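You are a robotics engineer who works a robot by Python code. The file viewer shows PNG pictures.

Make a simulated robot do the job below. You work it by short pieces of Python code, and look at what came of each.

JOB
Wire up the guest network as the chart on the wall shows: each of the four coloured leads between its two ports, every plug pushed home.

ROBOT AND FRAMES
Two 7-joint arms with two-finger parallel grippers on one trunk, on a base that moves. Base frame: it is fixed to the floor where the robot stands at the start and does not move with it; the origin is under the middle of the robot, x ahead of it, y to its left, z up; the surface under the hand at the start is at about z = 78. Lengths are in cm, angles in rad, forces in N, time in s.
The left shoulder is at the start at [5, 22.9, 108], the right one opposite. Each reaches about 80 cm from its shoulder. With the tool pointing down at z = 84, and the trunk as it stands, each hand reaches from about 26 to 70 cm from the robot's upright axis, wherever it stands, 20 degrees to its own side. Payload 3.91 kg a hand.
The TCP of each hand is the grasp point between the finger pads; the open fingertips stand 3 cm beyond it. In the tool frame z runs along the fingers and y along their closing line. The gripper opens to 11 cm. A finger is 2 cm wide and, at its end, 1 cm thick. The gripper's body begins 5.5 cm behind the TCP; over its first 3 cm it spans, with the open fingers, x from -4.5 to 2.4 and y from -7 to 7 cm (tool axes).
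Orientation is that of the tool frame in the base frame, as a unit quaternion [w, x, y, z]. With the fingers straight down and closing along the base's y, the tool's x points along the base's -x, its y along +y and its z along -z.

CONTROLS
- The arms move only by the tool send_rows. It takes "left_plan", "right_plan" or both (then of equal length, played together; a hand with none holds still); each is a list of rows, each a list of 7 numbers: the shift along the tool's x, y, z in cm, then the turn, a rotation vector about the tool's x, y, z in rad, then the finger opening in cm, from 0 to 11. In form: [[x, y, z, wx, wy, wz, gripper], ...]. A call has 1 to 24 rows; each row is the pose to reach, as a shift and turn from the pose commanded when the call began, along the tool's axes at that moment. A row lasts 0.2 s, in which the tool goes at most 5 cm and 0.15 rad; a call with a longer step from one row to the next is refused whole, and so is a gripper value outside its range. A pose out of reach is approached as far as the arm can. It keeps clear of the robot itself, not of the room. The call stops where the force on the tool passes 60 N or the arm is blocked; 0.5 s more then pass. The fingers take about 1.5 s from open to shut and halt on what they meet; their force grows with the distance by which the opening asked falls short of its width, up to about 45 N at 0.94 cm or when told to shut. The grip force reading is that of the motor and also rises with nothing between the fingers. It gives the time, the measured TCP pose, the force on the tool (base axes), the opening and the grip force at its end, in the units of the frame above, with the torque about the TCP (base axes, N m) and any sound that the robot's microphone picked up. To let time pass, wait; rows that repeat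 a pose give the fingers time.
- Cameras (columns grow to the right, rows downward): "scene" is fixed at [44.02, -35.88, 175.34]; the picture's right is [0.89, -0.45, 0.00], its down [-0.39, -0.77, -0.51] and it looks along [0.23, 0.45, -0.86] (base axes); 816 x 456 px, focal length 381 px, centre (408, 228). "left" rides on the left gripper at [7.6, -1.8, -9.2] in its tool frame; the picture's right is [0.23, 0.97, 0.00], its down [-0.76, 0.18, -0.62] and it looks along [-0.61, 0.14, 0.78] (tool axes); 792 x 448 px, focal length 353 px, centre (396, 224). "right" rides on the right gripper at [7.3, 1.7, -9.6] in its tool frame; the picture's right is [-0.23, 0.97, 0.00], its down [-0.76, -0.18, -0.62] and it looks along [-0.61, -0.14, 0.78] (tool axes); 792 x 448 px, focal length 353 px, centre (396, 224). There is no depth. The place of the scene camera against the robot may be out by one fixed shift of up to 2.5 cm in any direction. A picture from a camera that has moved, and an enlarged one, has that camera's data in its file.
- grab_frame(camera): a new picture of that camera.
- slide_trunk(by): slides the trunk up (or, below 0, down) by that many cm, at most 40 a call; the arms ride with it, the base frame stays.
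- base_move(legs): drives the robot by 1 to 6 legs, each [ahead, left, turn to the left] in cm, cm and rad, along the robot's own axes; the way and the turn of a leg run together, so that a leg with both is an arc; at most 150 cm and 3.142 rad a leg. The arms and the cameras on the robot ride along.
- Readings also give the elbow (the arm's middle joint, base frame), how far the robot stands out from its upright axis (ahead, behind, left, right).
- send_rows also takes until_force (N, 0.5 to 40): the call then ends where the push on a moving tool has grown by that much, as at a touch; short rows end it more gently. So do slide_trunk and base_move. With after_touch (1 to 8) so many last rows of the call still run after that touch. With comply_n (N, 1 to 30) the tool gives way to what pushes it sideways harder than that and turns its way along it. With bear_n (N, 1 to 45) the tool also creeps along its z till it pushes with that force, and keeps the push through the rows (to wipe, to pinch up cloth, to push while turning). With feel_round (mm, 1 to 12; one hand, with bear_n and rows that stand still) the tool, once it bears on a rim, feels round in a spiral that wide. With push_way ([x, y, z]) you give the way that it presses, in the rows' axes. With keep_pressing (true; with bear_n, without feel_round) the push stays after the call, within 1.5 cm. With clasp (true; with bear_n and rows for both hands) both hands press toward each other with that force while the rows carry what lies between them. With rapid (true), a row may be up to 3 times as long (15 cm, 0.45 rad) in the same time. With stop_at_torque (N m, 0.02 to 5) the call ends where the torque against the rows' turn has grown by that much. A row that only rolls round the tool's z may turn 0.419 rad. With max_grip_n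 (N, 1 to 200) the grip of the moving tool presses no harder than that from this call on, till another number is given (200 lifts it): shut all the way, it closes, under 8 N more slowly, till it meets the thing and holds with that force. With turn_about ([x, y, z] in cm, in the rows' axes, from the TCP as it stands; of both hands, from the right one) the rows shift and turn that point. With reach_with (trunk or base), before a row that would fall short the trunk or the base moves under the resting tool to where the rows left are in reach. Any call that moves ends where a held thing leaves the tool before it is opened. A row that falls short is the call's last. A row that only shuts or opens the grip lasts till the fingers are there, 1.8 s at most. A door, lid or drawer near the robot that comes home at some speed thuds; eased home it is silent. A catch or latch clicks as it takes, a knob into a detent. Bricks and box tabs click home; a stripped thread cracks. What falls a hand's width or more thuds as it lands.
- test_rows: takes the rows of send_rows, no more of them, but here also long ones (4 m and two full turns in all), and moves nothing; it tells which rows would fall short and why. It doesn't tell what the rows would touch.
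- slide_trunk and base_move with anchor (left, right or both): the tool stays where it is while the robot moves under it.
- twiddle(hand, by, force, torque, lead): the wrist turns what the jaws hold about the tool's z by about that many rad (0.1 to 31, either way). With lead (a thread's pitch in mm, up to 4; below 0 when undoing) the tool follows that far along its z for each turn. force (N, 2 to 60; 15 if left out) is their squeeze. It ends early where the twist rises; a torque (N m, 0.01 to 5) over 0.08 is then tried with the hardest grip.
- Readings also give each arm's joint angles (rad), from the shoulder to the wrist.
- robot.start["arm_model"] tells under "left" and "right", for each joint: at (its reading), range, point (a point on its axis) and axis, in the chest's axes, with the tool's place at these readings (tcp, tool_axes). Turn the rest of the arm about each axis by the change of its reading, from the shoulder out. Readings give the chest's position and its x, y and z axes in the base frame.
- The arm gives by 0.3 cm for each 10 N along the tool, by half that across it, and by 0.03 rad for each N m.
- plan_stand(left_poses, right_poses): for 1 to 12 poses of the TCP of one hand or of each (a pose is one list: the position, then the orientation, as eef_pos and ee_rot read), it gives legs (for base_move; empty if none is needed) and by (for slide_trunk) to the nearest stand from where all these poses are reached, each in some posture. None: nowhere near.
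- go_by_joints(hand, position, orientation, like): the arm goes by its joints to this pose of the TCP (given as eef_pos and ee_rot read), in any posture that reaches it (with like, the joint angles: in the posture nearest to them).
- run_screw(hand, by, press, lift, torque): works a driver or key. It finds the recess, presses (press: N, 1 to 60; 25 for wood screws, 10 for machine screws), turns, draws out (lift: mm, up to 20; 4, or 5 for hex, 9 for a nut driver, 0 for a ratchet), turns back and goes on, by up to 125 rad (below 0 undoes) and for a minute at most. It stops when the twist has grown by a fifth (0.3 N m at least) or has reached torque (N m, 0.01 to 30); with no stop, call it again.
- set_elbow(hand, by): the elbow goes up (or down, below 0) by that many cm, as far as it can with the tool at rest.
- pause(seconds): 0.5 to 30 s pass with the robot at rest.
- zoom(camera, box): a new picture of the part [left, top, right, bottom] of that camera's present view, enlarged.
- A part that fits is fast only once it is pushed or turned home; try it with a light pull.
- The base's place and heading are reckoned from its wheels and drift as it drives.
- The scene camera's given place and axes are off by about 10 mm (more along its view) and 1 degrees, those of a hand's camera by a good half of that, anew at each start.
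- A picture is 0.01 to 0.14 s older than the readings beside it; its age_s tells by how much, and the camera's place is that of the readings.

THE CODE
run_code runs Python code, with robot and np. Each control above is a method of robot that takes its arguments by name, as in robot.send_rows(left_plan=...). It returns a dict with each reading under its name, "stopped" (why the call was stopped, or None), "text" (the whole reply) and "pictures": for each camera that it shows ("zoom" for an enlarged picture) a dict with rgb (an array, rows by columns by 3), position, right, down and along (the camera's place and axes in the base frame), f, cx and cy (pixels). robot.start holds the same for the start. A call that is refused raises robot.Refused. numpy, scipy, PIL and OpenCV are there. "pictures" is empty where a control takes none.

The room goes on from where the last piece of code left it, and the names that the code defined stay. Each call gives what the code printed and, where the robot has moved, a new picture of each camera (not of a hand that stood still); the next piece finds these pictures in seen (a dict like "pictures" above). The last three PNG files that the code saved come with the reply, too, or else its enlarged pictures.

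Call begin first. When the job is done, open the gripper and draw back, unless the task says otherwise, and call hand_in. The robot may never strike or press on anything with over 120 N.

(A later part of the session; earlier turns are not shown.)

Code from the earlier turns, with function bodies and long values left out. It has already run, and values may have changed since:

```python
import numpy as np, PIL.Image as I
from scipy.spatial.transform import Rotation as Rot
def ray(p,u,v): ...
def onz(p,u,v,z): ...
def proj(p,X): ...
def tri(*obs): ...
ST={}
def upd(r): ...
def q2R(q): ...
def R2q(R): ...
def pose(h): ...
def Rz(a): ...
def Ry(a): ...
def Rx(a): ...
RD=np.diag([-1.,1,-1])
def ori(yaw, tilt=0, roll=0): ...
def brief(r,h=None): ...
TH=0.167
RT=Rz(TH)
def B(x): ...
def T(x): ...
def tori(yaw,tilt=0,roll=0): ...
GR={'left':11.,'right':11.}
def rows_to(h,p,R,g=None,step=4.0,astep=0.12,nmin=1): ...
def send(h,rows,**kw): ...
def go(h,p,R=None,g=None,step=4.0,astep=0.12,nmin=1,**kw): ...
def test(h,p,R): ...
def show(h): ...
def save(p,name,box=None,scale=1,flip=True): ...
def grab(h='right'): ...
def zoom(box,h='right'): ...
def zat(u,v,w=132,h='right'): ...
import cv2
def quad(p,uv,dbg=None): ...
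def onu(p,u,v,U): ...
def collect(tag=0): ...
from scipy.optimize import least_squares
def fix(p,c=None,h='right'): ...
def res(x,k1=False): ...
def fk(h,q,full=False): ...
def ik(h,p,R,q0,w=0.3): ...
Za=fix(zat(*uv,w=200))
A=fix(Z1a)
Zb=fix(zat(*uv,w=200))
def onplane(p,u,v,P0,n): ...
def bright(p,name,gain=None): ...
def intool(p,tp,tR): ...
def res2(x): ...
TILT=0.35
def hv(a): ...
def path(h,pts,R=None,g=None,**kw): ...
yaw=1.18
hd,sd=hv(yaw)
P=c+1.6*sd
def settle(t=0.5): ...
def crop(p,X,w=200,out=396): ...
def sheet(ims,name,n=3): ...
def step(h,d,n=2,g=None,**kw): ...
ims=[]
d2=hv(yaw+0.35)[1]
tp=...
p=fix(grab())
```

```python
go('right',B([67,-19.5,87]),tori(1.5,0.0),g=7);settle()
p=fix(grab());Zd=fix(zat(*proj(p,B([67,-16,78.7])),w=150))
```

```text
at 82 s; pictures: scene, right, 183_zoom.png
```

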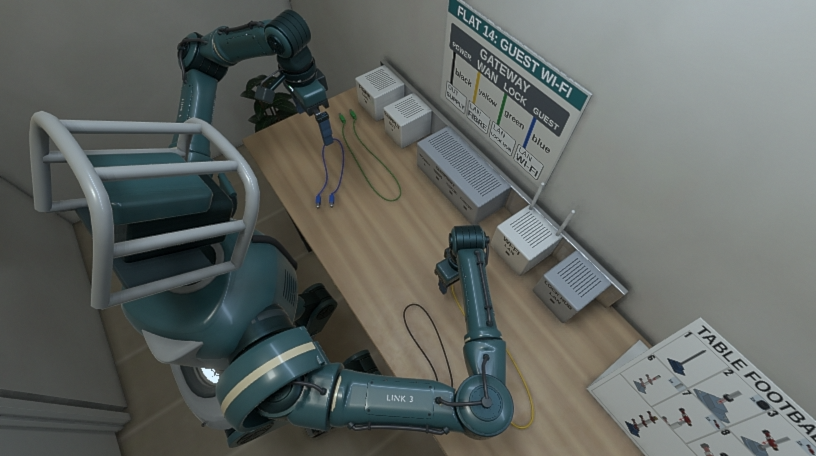

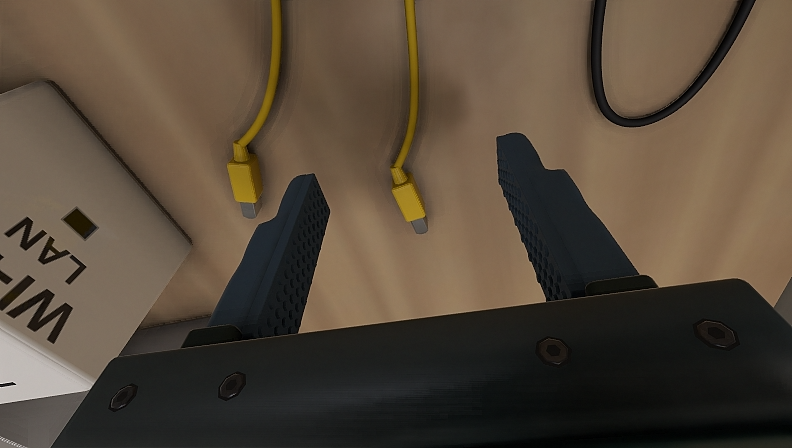

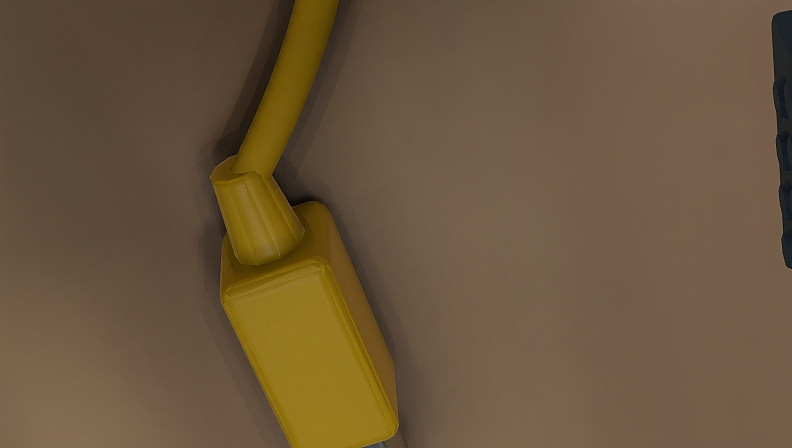

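```python
from scipy.ndimage import distance_transform_edt as edt, map_coordinates as mc
def cmask(rgb,col):
    a=cv2.GaussianBlur(rgb,(0,0),1.0).astype(float)+1;r,g,b=a[...,0],a[...,1],a[...,2]
    if col=='y': m=(b/g<0.45)&(r>35)
    if col=='g': m=(g/r>1.25)&(g/b>1.25)
    if col=='b': m=(b/g>1.55)&(b/r>1.8)
    occ=(b>=r*0.95)&(~m)&(a.max(2)<85)
    occ=cv2.morphologyEx(occ.astype(np.uint8),cv2.MORPH_OPEN,np.ones((9,9),np.uint8))
    m=cv2.morphologyEx(m.astype(np.uint8),cv2.MORPH_CLOSE,np.ones((5,5),np.uint8))
    return m>0,cv2.dilate(occ,np.ones((13,13),np.uint8))>0
sph=np.array([[a,b,c] for a in(0,.5,1) for b in(0,.5,1) for c in(0,.5,1) if a+b+c>0]);sph/=np.linalg.norm(sph,axis=1)[:,None]
DIM=np.array([2.6,1.2,1.42,0.13])
# plug frame: origin at the centre of the body's front face; x forward, y across the thin way, z across the wide way
def bodypts(D):
    L,W,H,r=D;return np.concatenate([[-L/2,0,0]+np.array(s)*([L/2-r,W/2-r,H/2-r]+r*sph) for s in [(a,b,c) for a in(-1,1) for b in(-1,1) for c in(-1,1)]])
th=np.linspace(0,2*np.pi,16,endpoint=False)
BOOT=np.r_[np.c_[np.full(16,-2.6),.43*np.cos(th),.43*np.sin(th)],np.c_[np.full(16,-3.6),.3*np.cos(th),.3*np.sin(th)]]
NOSE=np.array([[x,sy*w,sz*h] for x,w,h in[(0,.4,.585),(1.15,.4,.585),(1.35,.25,.435)] for sy in(-1,1) for sz in(-1,1)])
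def projN(p,X):
    r=X-p['position'];a=r@p['along'];return np.c_[p['cx']+p['f']*(r@p['right'])/a,p['cy']+p['f']*(r@p['down'])/a]
def hull(U): return cv2.convexHull(U.astype(np.float32))[:,0,:]
def outline(p,o,R,D):
    U=projN(p,bodypts(D)@R.T+o);H=hull(U).astype(float);c=H.mean(0)
    ang=np.linspace(-np.pi,np.pi,120,endpoint=False);d=np.c_[np.cos(ang),np.sin(ang)]
    E=np.roll(H,-1,0)-H;N=np.c_[E[:,1],-E[:,0]];N/=np.linalg.norm(N,axis=1)[:,None]+1e-12;k=((H-c)*N).sum(1);N*=np.sign(k)[:,None];k=abs(k)
    dn=d@N.T;t=np.where(dn>1e-6,k/np.maximum(dn,1e-6),1e9).min(1);return c+d*t[:,None]
def prep(p,col):
    m,occ=cmask(p['rgb'],col);return dict(p=p,sdf=edt(~m)-edt(m),occ=occ,m=m)
def valid(v,o,R,D):
    p=v['p'];O=outline(p,o,R,D);ok=(O[:,0]>3)&(O[:,0]<p['rgb'].shape[1]-3)&(O[:,1]>3)&(O[:,1]<p['rgb'].shape[0]-3)
    hb=hull(projN(p,BOOT@R.T+o));hn=hull(projN(p,NOSE@R.T+o));front=(p['position']-o)@R[:,0]>0
    for i,q in enumerate(O):
        if not ok[i]: continue
        q=(float(q[0]),float(q[1]))
        if cv2.pointPolygonTest(hb,q,True)>-6 or (front and cv2.pointPolygonTest(hn,q,True)>-4) or v['occ'][int(q[1]),int(q[0])]: ok[i]=False
    return ok
def fitplug(views,par,x0,prior=None,iters=(30,10,3,2)):
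    x=np.array(x0,float);x0=x.copy()
    for fs in iters:
        o,R,D=par(x);oks=[valid(v,o,R,D) for v in views]
        def f(x):
            o,R,D=par(x);out=[]
            for v,ok in zip(views,oks):
                O=outline(v['p'],o,R,D)[ok]-0.5;out+=list(mc(v['sdf'],[O[:,1],O[:,0]],order=1,mode='nearest'))
            if prior is not None: out+=list(3*(x-x0)/prior)
            return np.array(out)
        def J(x): return np.array([(f(x+e*2e-3)-f(x-e*2e-3))/4e-3 for e in np.eye(len(x))]).T
        r_=least_squares(f,x,jac=J,loss='soft_l1',f_scale=fs,max_nfev=25);x=r_.x
    return x,float(np.median(abs(r_.fun))),[int(k.sum()) for k in oks]
def overlay(p,o,R,D=None,name=None):
    D=DIM if D is None else D
    a=p['rgb'].astype(float);a=np.clip(255*(a*(220/np.percentile(a,99))/255)**0.8,0,255).astype(np.uint8).copy()
    for H,c in[(outline(p,o,R,D),(255,0,0)),(hull(projN(p,BOOT@R.T+o)),(255,0,255)),(hull(projN(p,NOSE@R.T+o)),(0,255,255))]:
        cv2.polylines(a,[np.round(H-.5).astype(np.int32)],True,c,1)
    im=I.fromarray(a)
    if name: im.save(name)
    return im
ontab=lambda x:(B([x[0],x[1],78+DIM[2]/2]),Rz(x[2]+TH),DIM)
Zb=fix(Zb,np.zeros(6))
for v in (A,Za,Zb):
    V=prep(v,'y');x,e,n=fitplug([V],lambda x:(B([x[0],x[1],78+x[5]/2]),Rz(x[2]+TH),[*x[3:6],0.13]),[73.8,-16.3,1.18,2.6,1.2,1.42]);print(x,e,n)
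overlay(v,B([x[0],x[1],78+x[5]/2]),Rz(x[2]+TH),[*x[3:6],.13],'o1.png')
x,e,n=fitplug([prep(Zd,'y')],ontab,[66.8,-13.5,1.7]);print(x,e,n);overlay(Zd,*ontab(x),'o2.png')
```

```text
[ 73.9  -16.24   1.18   2.56   1.24   1.48] 0.5036476144225617 [103]
[ 73.75 -16.32   1.18   2.56   1.24   1.44] 0.5385963707497012 [109]
[ 73.28 -16.02   1.18   2.55   0.26   1.43] 0.7316325869207532 [106]
numpy/_core/fromnumeric.py:3860: RuntimeWarning: Mean of empty slice.
  return _methods._mean(a, axis=axis, dtype=dtype,
numpy/_core/_methods.py:144: RuntimeWarning: invalid value encountered in scalar divide
  ret = ret.dtype.type(ret / rcount)
[79.66 25.03  0.59] nan [0]
at 82 s; pictures: o1.png, o2.png
```

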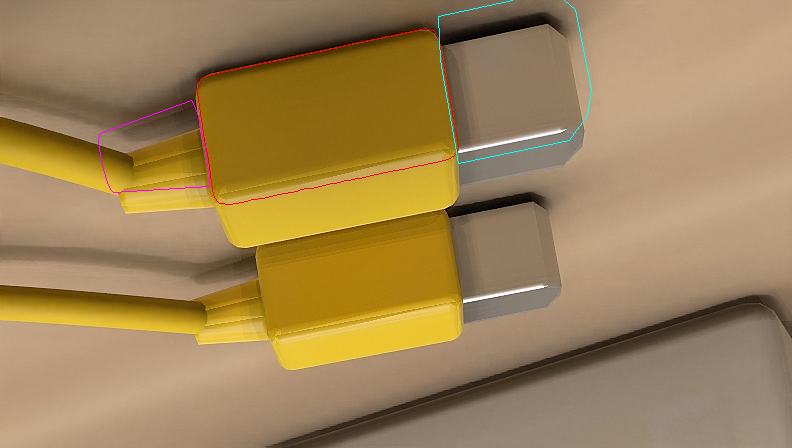

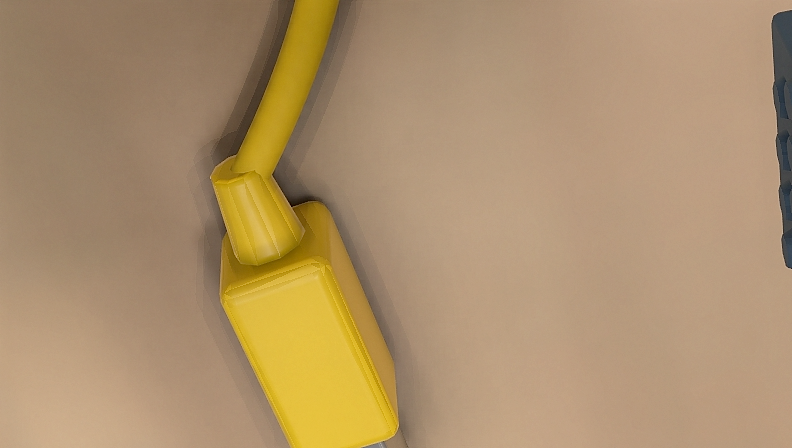

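```python
DIM=np.array([2.55,1.22,1.45,0.13])
ontab=lambda x:(B([x[0],x[1],78+DIM[2]/2]),Rz(x[2]+TH),DIM)
def guess(p,uvb,uvn):
    a=T(onz(p,*uvb,78.72));b=T(onz(p,*uvn,78.72));d=(b-a)/np.linalg.norm(b-a);o=(a+b)/2+d*1.1
    return np.array([o[0],o[1],np.arctan2(d[1],d[0])])
def measure(x0,col,name='o.png',h='right',w=150):
    p=fix(grab(h),h=h);o,R,_=ontab(x0);z=fix(zat(*proj(p,o-R[:,0]*1.1),w=w,h=h),h=h)
    x,e,n=fitplug([prep(z,col)],ontab,x0,prior=np.array([1,1,.3]));overlay(z,*ontab(x),name);print('plug',x.round(3).tolist(),round(e,2),n);return x
p=fix(grab())
Y1=measure(guess(p,(397,168),(422,231)),'y','o1.png');Y2=measure(guess(p,(238,145),(250,215)),'y','o2.png')
```

```text
plug [68.182, -13.593, 1.673] 1.65 [107]
plug [77.523, -17.707, 1.2] 1.97 [105]
at 82 s; pictures: o1.png, o2.png
```

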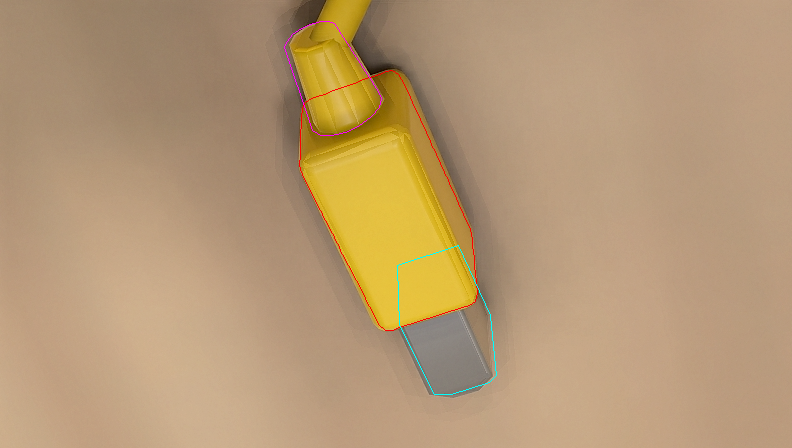

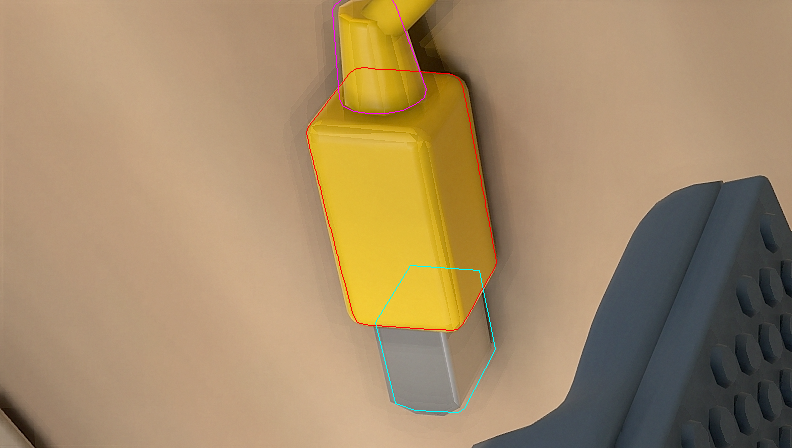

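```python
def tipgo(h,tip,R,**kw): return go(h,B(tip)-3*R[:,2],R,**kw)
def tip(h): p,R=pose(h);return T(p+3*R[:,2])
def grip(h,g,**kw):
    r=send(h,[[0,0,0,0,0,0,g]],**kw);print(h,'open',ST[h+'_opening'],'gf',ST[h+'_gripper_force']);return r
def pickbody(x,h='right',tilt=0.0,roll=0,o=3.2,s=-1.3,rev=False):
    hd,sd=hv(x[2]);R=tori(x[2]+(np.pi if rev else 0),tilt,roll)
    t=np.array([x[0],x[1],78+0.25+abs(np.sin(tilt))+abs(np.sin(roll))*(o/2+1)])+hd*s
    t=t+T(R[:,2])*[1,1,0]*0
    tipgo(h,t+[0,0,3],R,g=o);tipgo(h,t+[0,0,1.2],R,step=1);r=tipgo(h,t,R,step=.4,until_force=4);print('tip',tip(h),'aim',t)
    grip(h,0)
    return R
R=pickbody(Y1)
step('right',[0,0,2],2)
p=grab();zat(380,200,w=260)
tipgo('right',[62,-3,83],tori(1.67,0),step=2.5);tipgo('right',[56,9,81],tori(1.67,0),step=2.5);show('right')
```

```text
tip [ 68.25 -14.93  78.18] aim [ 68.32 -14.89  78.25]
right open 1.16 gf 44.5
right T [56.06  8.95 84.05] F [ 0.43 -0.48 -0.3 ] Tq [-0.    0.03  0.  ] open 1.16 gf 44.3 q [1.504, 0.0, -1.656, 1.655, 1.496, -1.489, -0.01] elb [ 56.65 -21.05 105.45] t 89.5
at 89 s; pictures: scene, right, 196_zoom.png
```

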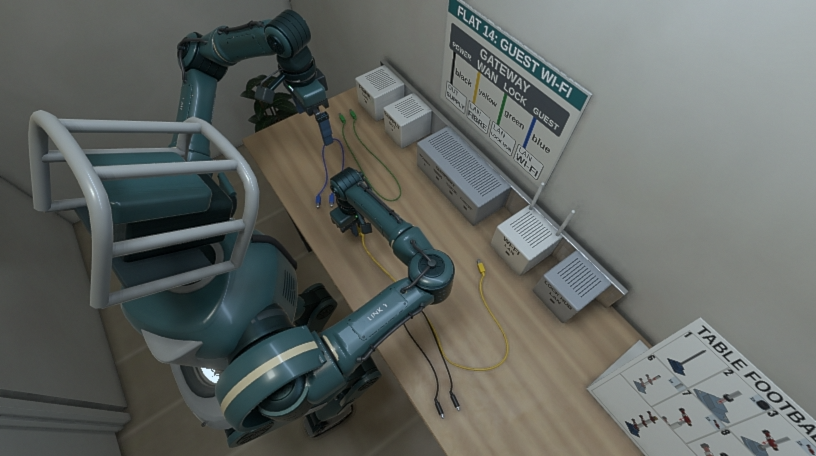

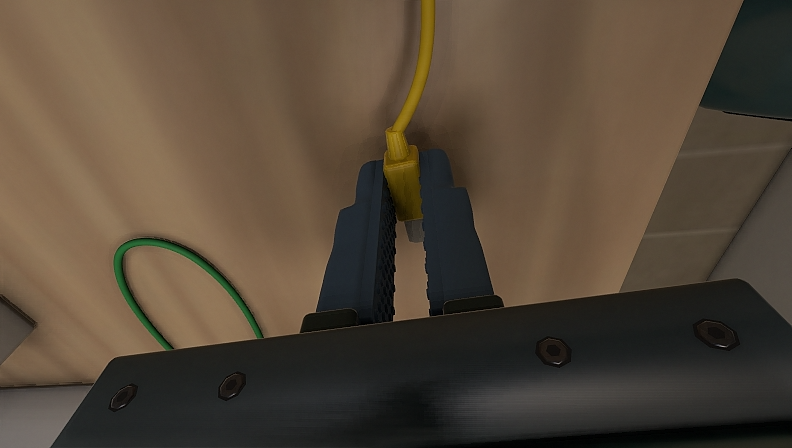

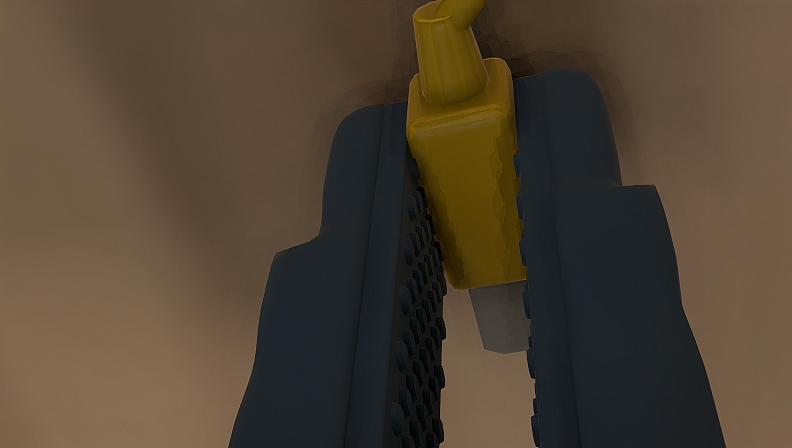

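```python
tipgo('right',[56,9,78.3],tori(1.67,0),step=.6,until_force=4);grip('right',3.5)
step('right',[0,0,8],3)
go('right',B([58,-22,102]),tori(0.2,0.0),g=11);settle();show('right')
robot.zoom(camera='scene',box=[300,180,600,440])
```

```text
right open 3.47 gf 0.1
right T [ 58.01 -22.13 102.03] F [ 0.89 -0.76 -0.1 ] Tq [-0.02  0.01 -0.03] open 10.99 gf 0.1 q [1.836, 0.965, -1.417, 2.054, 1.881, -1.831, 0.932] elb [ 44.2  -47.58 113.05] t 96.5
at 96 s; pictures: scene, right, 205_zoom.png
```

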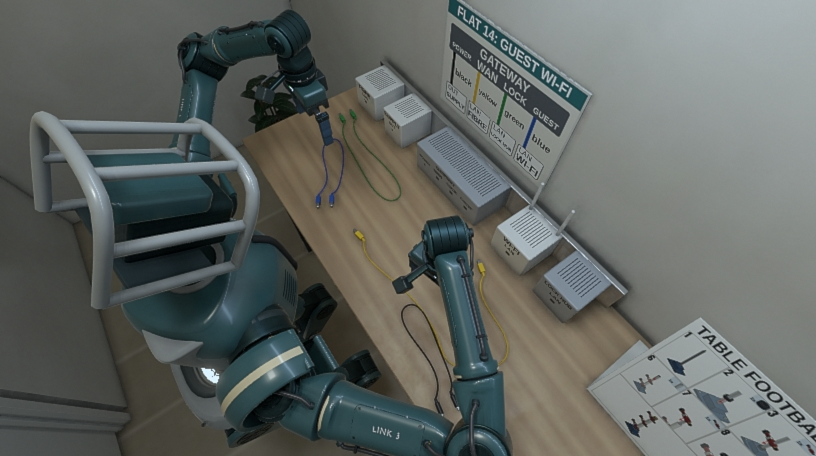

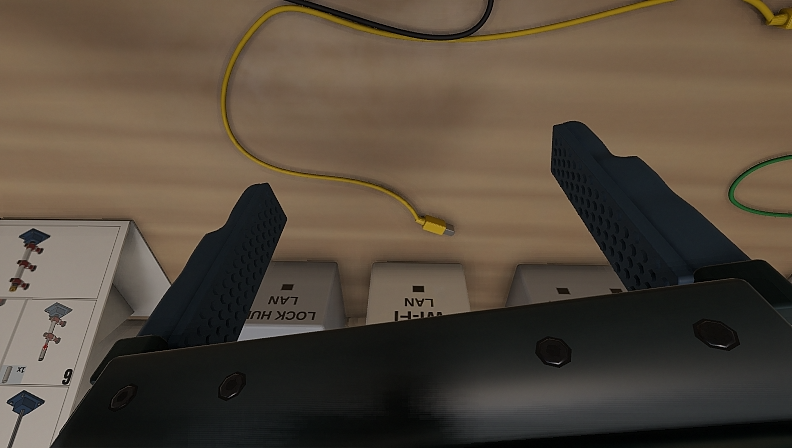

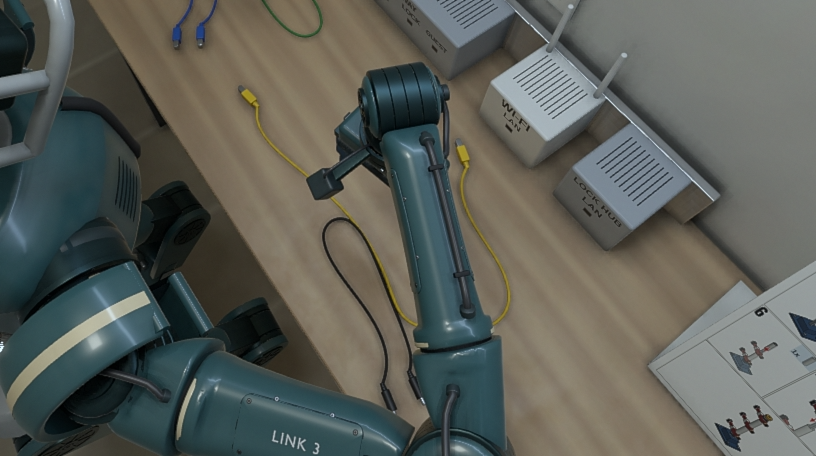

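```python
HB=np.array([[x,y,z] for x in np.linspace(-4.5,2.4,4) for y in np.linspace(-7,7,15) for z in (-5.5,-7,-8.5,-11)])
def clear(t,R):
    P=(HB@R.T+B(t)-3*R[:,2])@RT
    d=np.hypot(np.clip(83.6-P[:,0],0,None),np.clip(P[:,2]-88.4,0,None))
    return round(d.min(),2),round(P[:,2].min(),1)
hd,sd=hv(Y2[2])
for tilt,roll in[(0,0),(0.3,0),(0.3,-0.15),(0.3,-0.25),(0.4,-0.25)]: print(tilt,roll,clear(np.r_[Y2[:2],78.8]-1.3*hd,tori(Y2[2],tilt,roll)))
```

```text
0 0 (np.float64(0.0), np.float64(87.3))
0.3 0 (np.float64(0.0), np.float64(86.2))
0.3 -0.15 (np.float64(1.1), np.float64(85.1))
0.3 -0.25 (np.float64(2.18), np.float64(84.2))
0.4 -0.25 (np.float64(2.56), np.float64(83.7))
at 96 s; pictures: none, as the robot has not moved
```

```python
R=tori(Y2[2],0.25,-0.22);t=np.r_[Y2[:2],78.85]-1.4*hd;print(clear(t,R))
tipgo('right',t+[-3,0,8],R,g=2.6);tipgo('right',t-T(R[:,2])*2.0,R,step=2)
p=grab();zat(380,200,w=260)
r=tipgo('right',t,R,step=.4,until_force=4);print(tip('right'),t)
grip('right',0);step('right',[-1,0,2],2)
p=grab();zat(380,200,w=260);show('right')
```

```text
(np.float64(1.7), np.float64(84.8))
[ 77.22 -18.95  78.86] [ 77.02 -19.01  78.85]
right open 1.18 gf 44.7
right T [ 75.34 -19.47  83.8 ] F [ 0.64  0.8  -0.6 ] Tq [ 0.03  0.01 -0.01] open 1.18 gf 44.5 q [1.375, 0.791, -1.51, 1.646, 1.306, -1.19, -0.347] elb [ 48.61 -43.55 103.84] t 102.9
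at 103 s; pictures: scene, right, 210_zoom.png, 215_zoom.png
```

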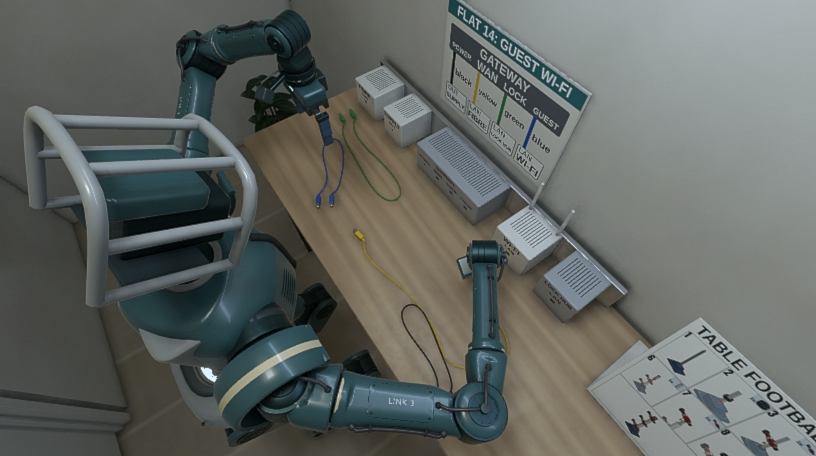

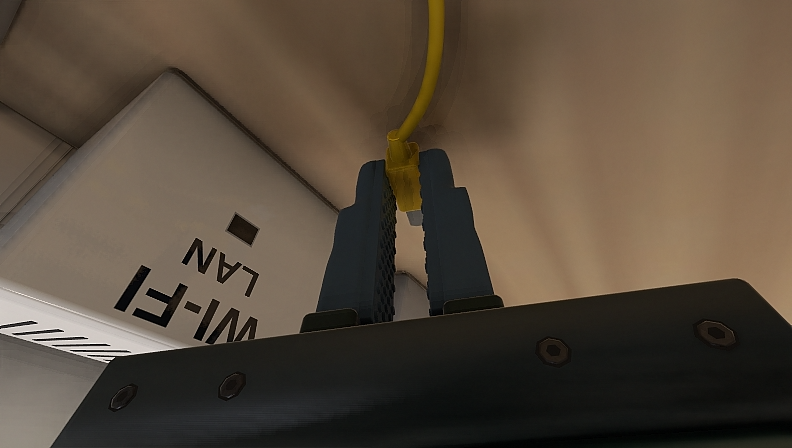

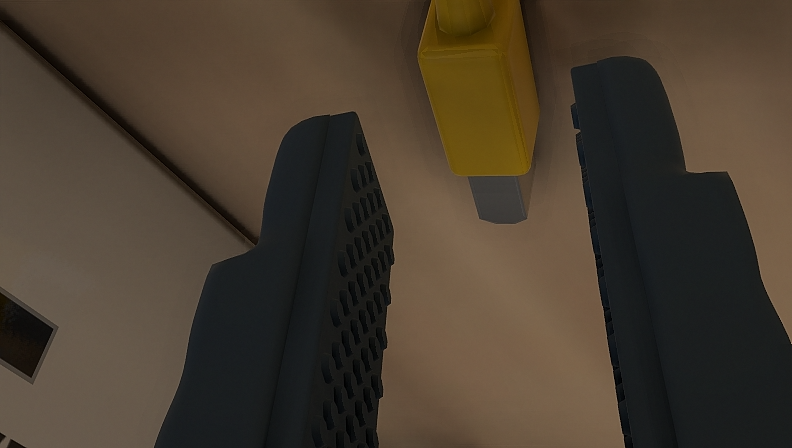

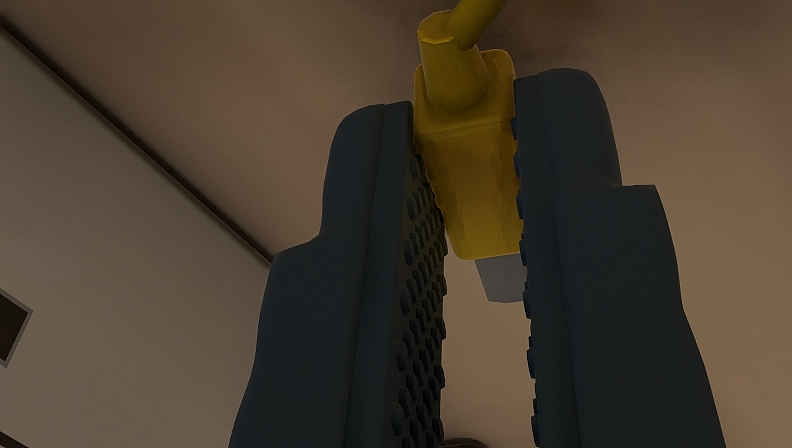

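```python
R=tori(1.2,0.25,0)
tipgo('right',[73,-12,82],R,step=2.5);tipgo('right',[68,0,81],R,step=2.5);tipgo('right',[68,0,78.85],R,step=.5,until_force=3);print(tip('right'));grip('right',4)
step('right',[0,0,4],2);go('right',B([67,-3,87]),tori(1.2,0.0),g=8);settle()
Y2=measure([68.5,1.3,1.2],'y')
def RH(psi,phi=np.pi/4): return Rz(psi+TH)@Rx(-phi)
def Rright(Rp,tilt=TILT): return Rp@Rx(np.pi/2)@Ry(-tilt)@RD
qL=np.array(ST['left_joint angles']);qR=np.array(ST['right_joint angles'])
for rev in (0,1):
    q,e=ik('left',B([69,2.4,81.2]),tori(1.2-np.pi*rev),qL+[0,0,0,0,0,0,1.2-3.14*rev]);print('pick',rev,q,round(e,2))
    for psi in (0,0.5):
        Rp=RH(psi);RL=Rp@Rz(np.pi*rev)@RD;q2,e=ik('left',B([66,2,88])-2.5*RL[:,2],RL,q);print('  pass',psi,q2,round(e,2),T(fk('left',q2,True)[2][3]))
for psi in (0,0.5):
    RR=Rright(RH(psi));q2,e=ik('right',B([64,2,88])-2.5*RR[:,2],RR,qR);print('right',psi,q2,round(e,2),T(fk('right',q2,True)[2][3]))
```

```text
OFF by 0.43 0.005 []
STOPPED: stopped in row 5 (right hand): the force on the tool changed by as much as was asked; the commanded pose now lies on the row's line, as far along as the tool got
[67.97  0.2  78.87]
right open 3.97 gf 0.1
plug [68.335, 1.661, 1.35] 1.83 [109]
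pick 0 [ 1.52  0.27 -1.75  1.45  1.54 -1.37  2.39] 0.0
  pass 0 [ 1.25  0.73 -1.31  1.81  1.79 -1.    0.93] 0.01 [ 49.15  42.   100.94]
  pass 0.5 [ 1.47  0.8  -1.63  2.09  1.2  -0.73  1.92] 0.01 [ 48.8   43.6  105.89]
pick 1 [ 1.52  0.27 -1.75  1.45  1.54 -1.37 -0.75] 0.0
  pass 0 [ 1.25  0.73 -1.31  1.81  1.79 -1.   -2.22] 0.01 [ 49.16  42.   100.94]
  pass 0.5 [ 1.47  0.8  -1.63  2.09  1.2  -0.73 -1.23] 0.01 [ 48.8   43.6  105.89]
right 0 [ 0.88  0.59 -1.02  2.13  0.97 -1.12  1.44] 0.01 [ 47.04 -38.85  91.99]
right 0.5 [ 1.19  0.65 -1.29  1.84  1.72 -0.95  0.67] 0.01 [ 50.02 -40.31  99.23]
at 110 s; pictures: scene, right, o.png
```

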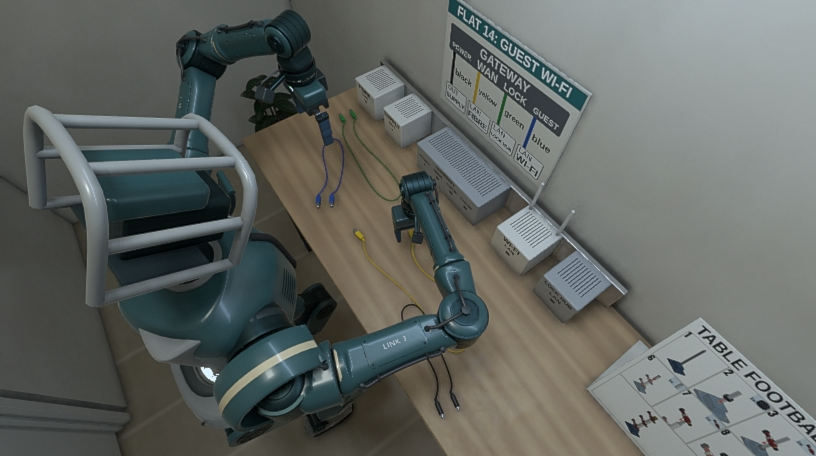

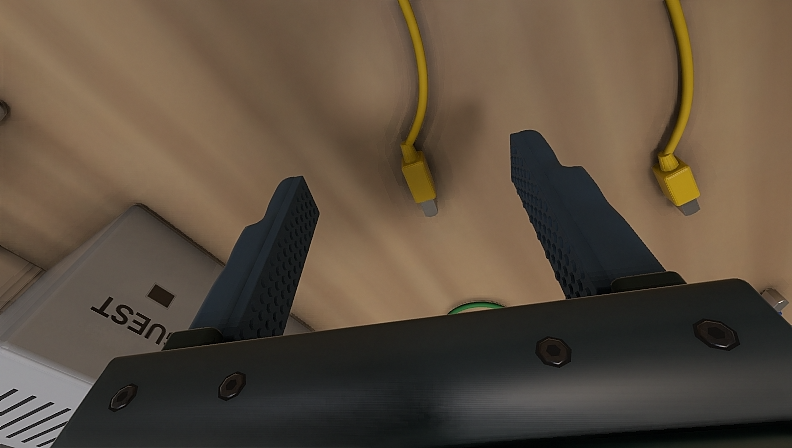

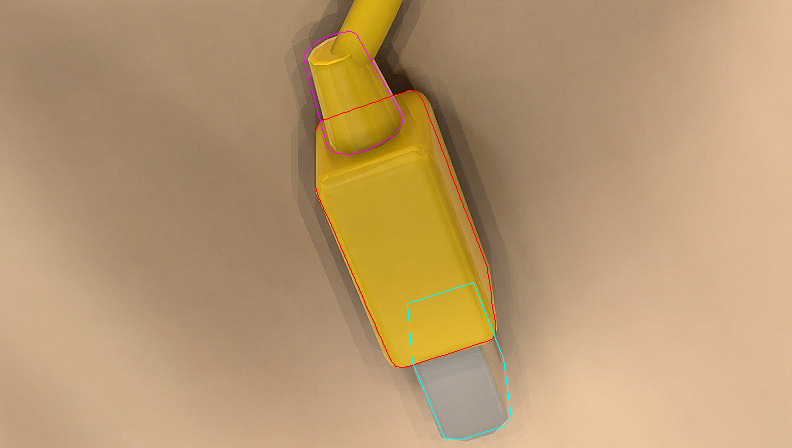

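```python
go('right',B([62,-16,88]),tori(1.0,0.55),g=8)
hd,sd=hv(Y2[2]);tL=np.r_[Y2[:2],78.22]+1.2*hd;RL=tori(Y2[2],0)
print(test('left',B(tL+[0,0,8]),RL))
go('left',B([64,12,100]),tori(0.9,0),g=3.0);tipgo('left',tL+[0,0,4],RL);tipgo('left',tL+[0,0,1.8],RL,step=1);settle();show('left');print(tip('left'),tL)
p=fix(grab());zat(*proj(p,B(tL+[0,0,1])),w=180)
pl=grab('left');zat(*proj(pl,B(tL)),w=240,h='left')
```

```text
every row is in reach
left T [68.63  2.86 83.12] F [-0.48 -0.43  0.2 ] Tq [-0.02  0.01 -0.03] open 3.05 gf 0.1 q [1.662, 0.262, -1.888, 1.487, 1.689, -1.288, 2.545] elb [ 56.37  28.82 110.27] t 116.6
[68.62  2.86 80.12] [68.6   2.83 78.22]
at 117 s; pictures: scene, right, left, 234_zoom.png, 236_zoom.png
```

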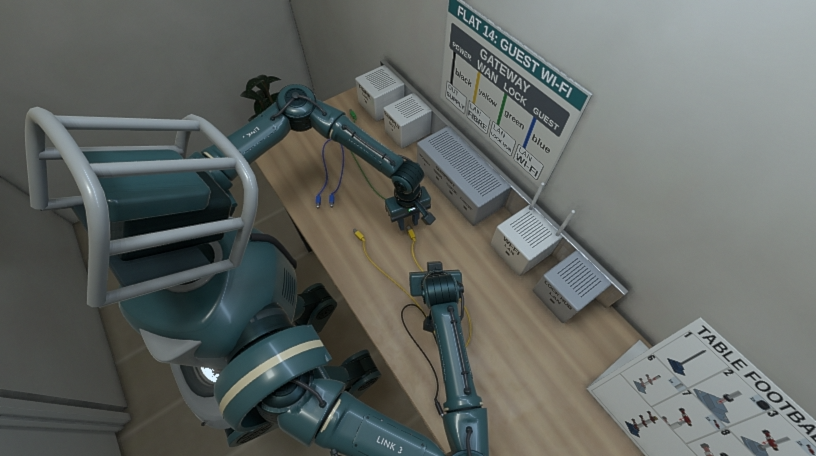

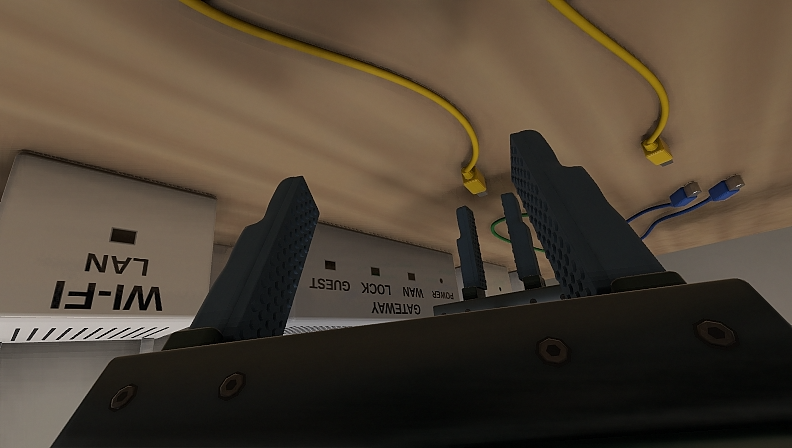

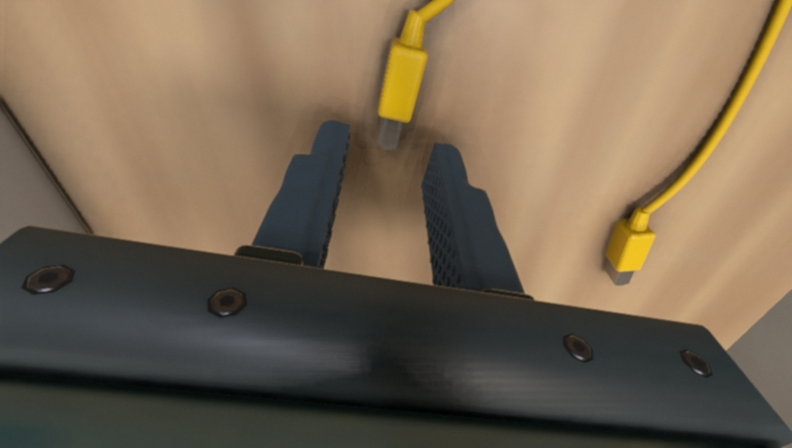

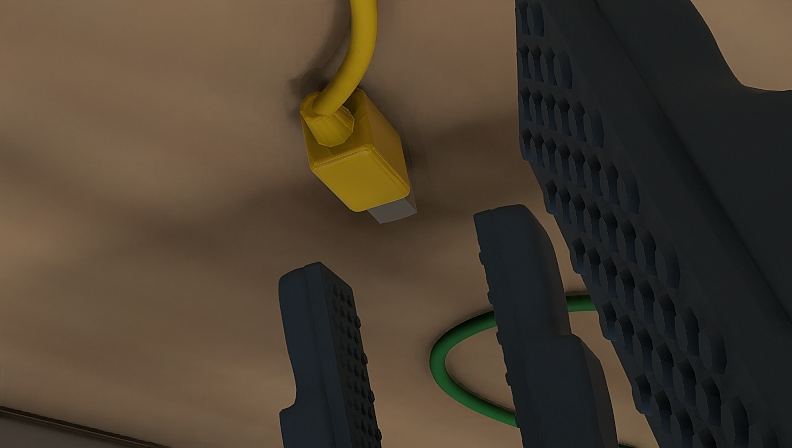

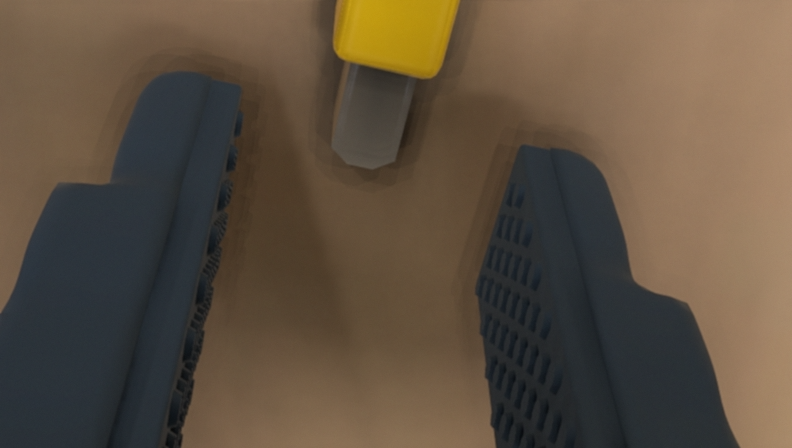

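```python
LOBS=[]
def lobs(X,col):
    pl=grab('left');o,R,_=ontab(X);z=zat(*proj(pl,o-R[:,0]),w=200,h='left');LOBS.append((z,o,R,col));return z
lobs(Y2,'y')
r=tipgo('left',tL,RL,step=.4,until_force=4);print(tip('left'),tL)
lobs(Y2,'y')
grip('left',0);step('left',[0,0,2],2);settle()
ZL=zat(396,140,w=240,h='left');show('left')
```

```text
[68.73  2.67 78.11] [68.6   2.83 78.22]
left open 0.68 gf 45.0
left T [68.62  2.96 83.04] F [-0.26  0.25  1.3 ] Tq [0.01 0.02 0.01] open 0.68 gf 44.9 q [1.655, 0.267, -1.878, 1.492, 1.677, -1.29, 2.548] elb [ 56.04  29.15 109.94] t 120.1
at 120 s; pictures: scene, left, 239_zoom.png, 242_zoom.png, 246_zoom.png
```

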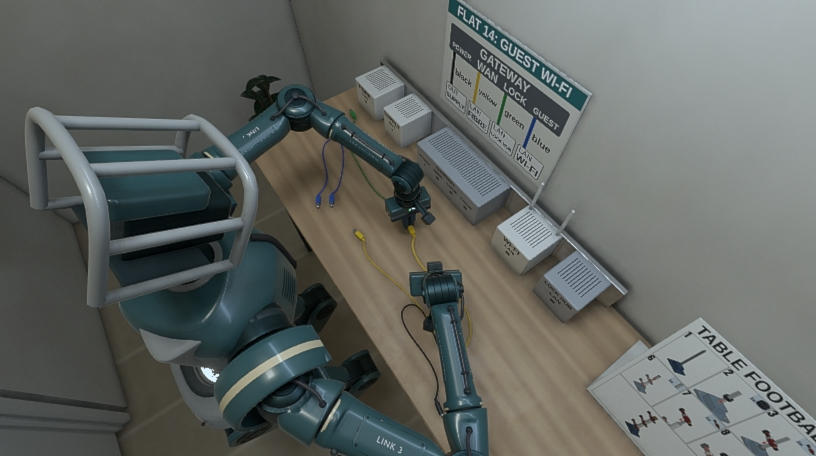

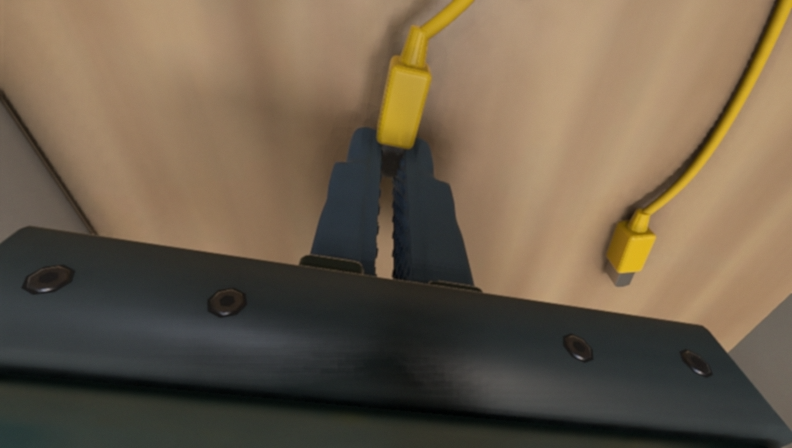

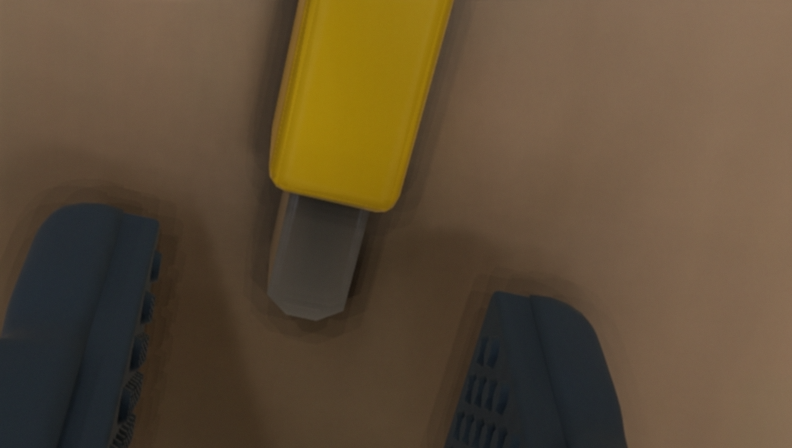

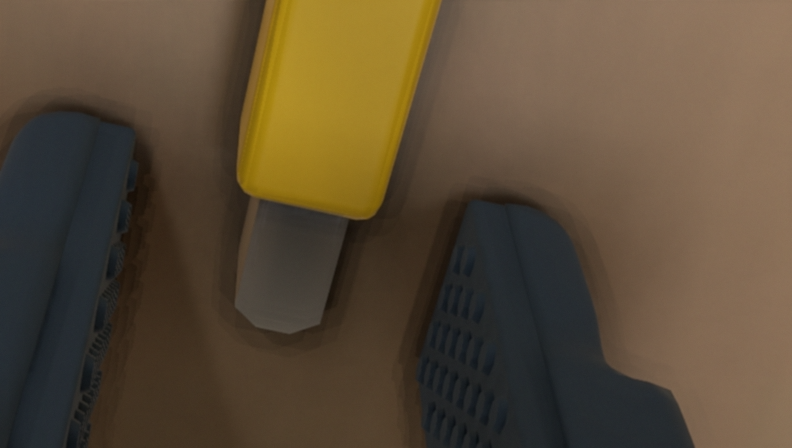

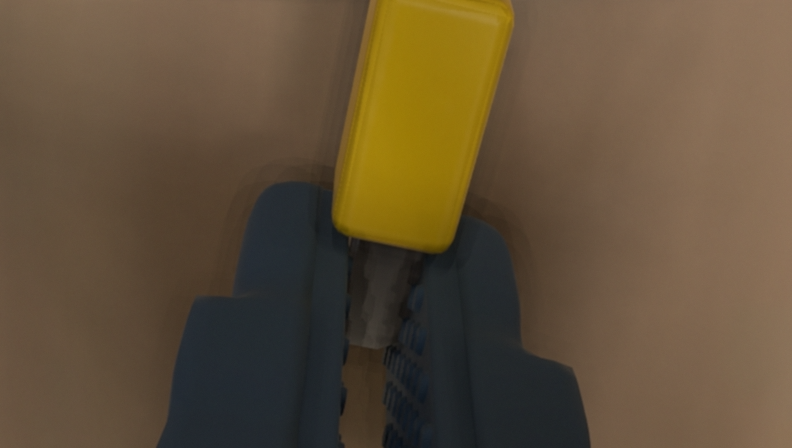

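```python
OL=np.array([1.2,0,2.45])
def lplug(rev=False):
    p,R=pose('left');s=-1 if rev else 1
    return p+R@(OL*[s,1,1]),R@RD.T@Rz(np.pi*rev)
def present(o,psi,phi=np.pi/4,rev=False,**kw):
    Rp=RH(psi,phi);RL=Rp@Rz(np.pi*rev)@RD;return go('left',B(o)-RL@(OL*[-1 if rev else 1,1,1]),RL,**kw)
def rgrasp(o,Rp,back=0):
    RR=Rright(Rp);t=o+Rp@[-1.25,0.95,0];return t-(3+back)*RR[:,2],RR
step('left',[0,0,4],2)
present([67,3,88],0.4,step=2.5,astep=.1);settle();show('left')
o,Rp=lplug();print(T(o))
P,RR=rgrasp(o,Rp,6);print(test('right',P,RR));P0,RR=rgrasp(o,Rp,0);print(test('right',P0,RR))
go('right',P,RR,g=3.6);settle();show('right')
```

```text
left T [67.34  5.03 89.87] F [-0.28  0.15 -0.2 ] Tq [ 0.03  0.02 -0.02] open 0.68 gf 45.2 q [1.545, 0.813, -1.738, 1.97, 1.485, -0.618, 1.569] elb [ 48.71  43.99 108.31] t 124.5
[66.92  2.96 88.14]
every row is in reach
every row is in reach
right T [64.83 -3.71 93.35] F [0.89 1.07 0.6 ] Tq [ 0.01  0.02 -0.01] open 3.65 gf 0.2 q [1.26, 0.775, -1.292, 1.908, 1.763, -0.932, 0.728] elb [ 48.23 -43.37 102.62] t 126.9
at 127 s; pictures: scene, right, left
```

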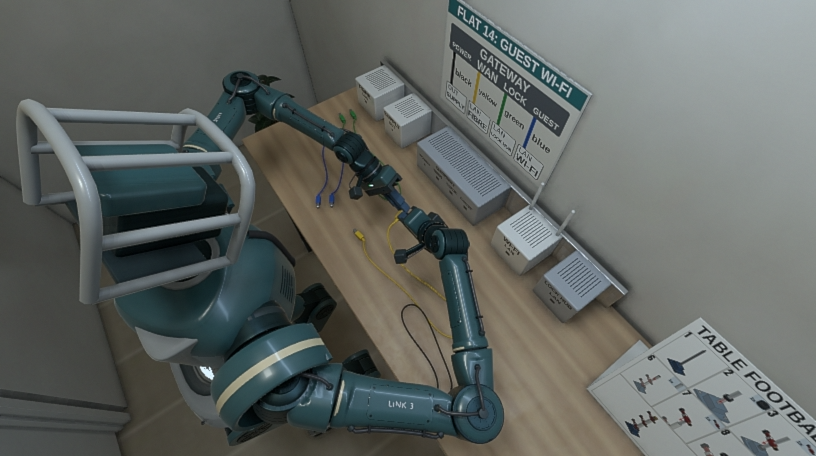

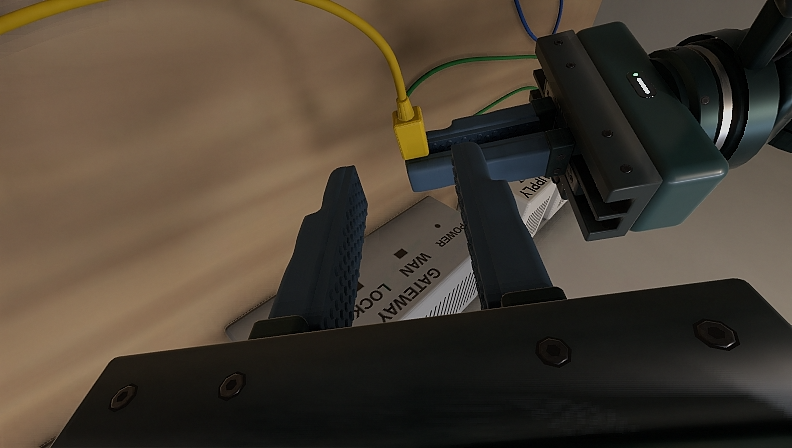

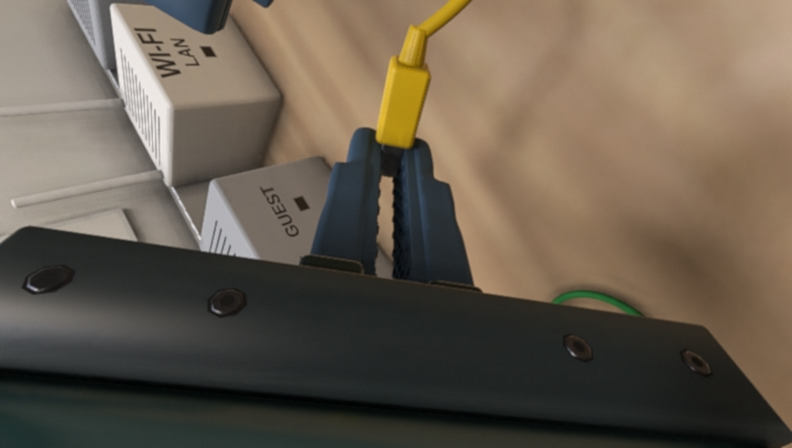

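```python
def fitair(o,Rp,col,name='o.png',pr=(.25,.12,.25,.02,.08,.02),w=150):
    p=fix(grab());z=fix(zat(*proj(p,o-1.3*Rp[:,0]),w=w))
    par=lambda x:(o+Rp@x[:3],Rp@Rot.from_rotvec(x[3:]).as_matrix(),DIM)
    x,e,n=fitplug([prep(z,col)],par,np.zeros(6),prior=np.array(pr)/2);overlay(z,*par(x),name);print('air',x.round(3).tolist(),round(e,2),n)
    return par(x)[:2]
o1,Rp1=fitair(o,Rp,'y','o1.png')
P,RR=rgrasp(o1,Rp1,2.5);go('right',P,RR,step=1.5);settle()
o2,Rp2=fitair(o,Rp,'y','o2.png')
```

```text
air [0.124, -0.074, 0.146, 0.016, -0.007, 0.006] 0.55 [71]
air [0.178, 0.002, 0.119, -0.001, 0.002, 0.001] 0.98 [71]
at 128 s; pictures: scene, right, o1.png, o2.png
```

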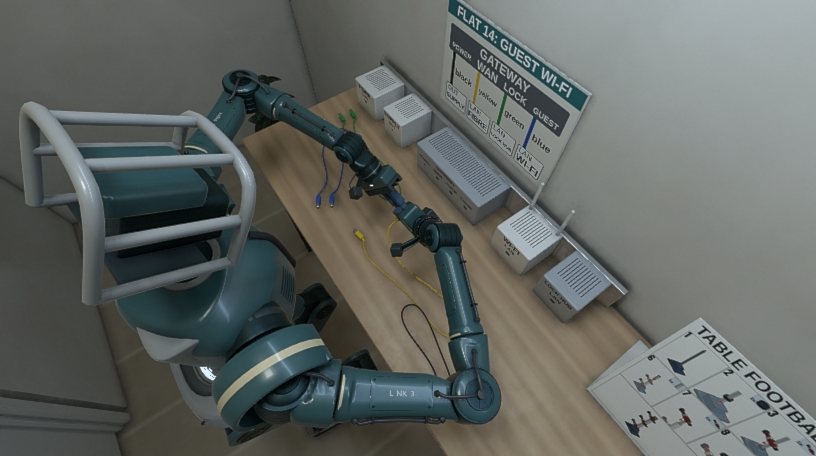

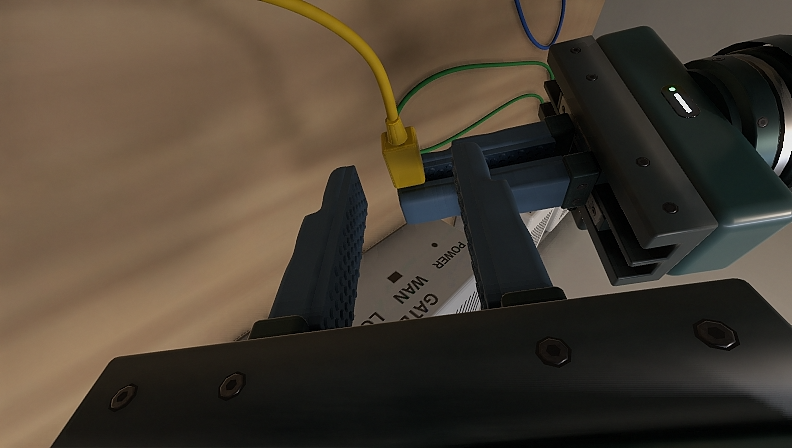

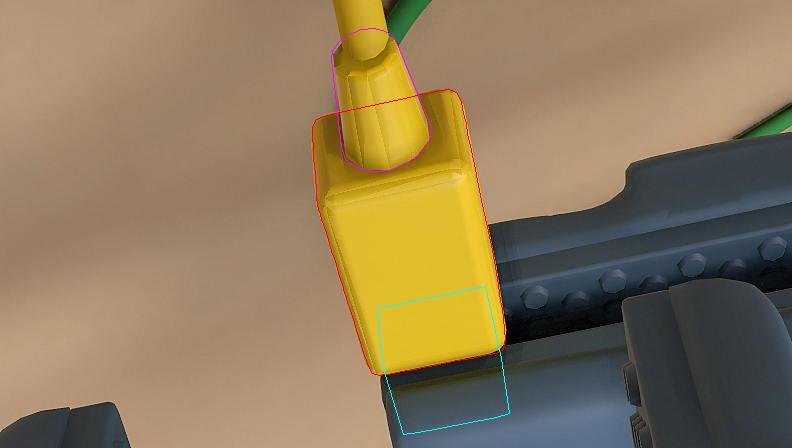

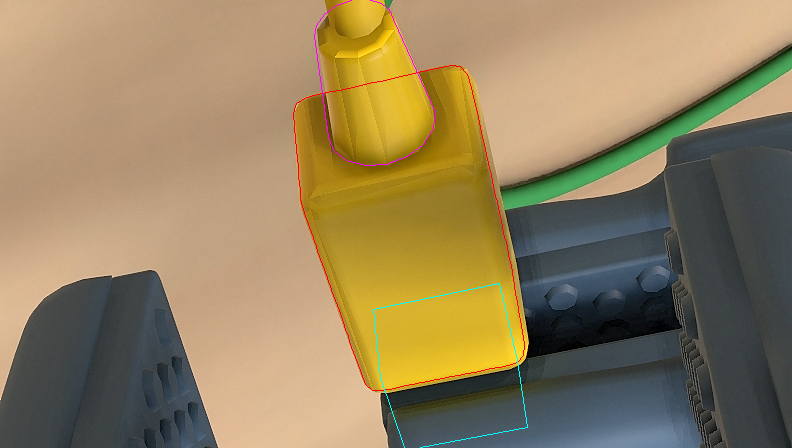

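```python
om=(o1+o2)/2
P,RR=rgrasp(om,Rp,0);go('right',P,RR,step=.5,until_force=4);settle();show('right');show('left')
o3,Rp3=fitair(o,Rp,'y','o1.png',w=200)
p,R=pose('right');print('plug origin in tool',R.T@(o3-p),'nominal',RR.T@(om-P))
I.fromarray(zat(396,120,w=300,h='left')['rgb']).save('o2.png')
```

```text
right T [65.14  1.06 89.52] F [ 0.13 -0.43  0.3 ] Tq [-0.04  0.01  0.  ] open 3.65 gf 0.0 q [1.243, 0.641, -1.379, 1.84, 1.648, -0.84, 0.784] elb [ 50.36 -40.08 100.8 ] t 130.3
left T [67.34  5.02 89.87] F [-0.   -0.61  0.2 ] Tq [ 0.05 -0.01  0.  ] open 0.68 gf 44.9 q [1.576, 0.81, -1.765, 1.972, 1.501, -0.606, 1.573] elb [ 48.54  43.85 108.74] t 130.3
air [0.205, 0.081, 0.065, -0.004, 0.002, 0.0] 1.15 [67]
plug origin in tool [-1.8  -0.19  2.58] nominal [-1.5  -0.    2.54]
at 130 s; pictures: scene, right, o1.png, o2.png
```

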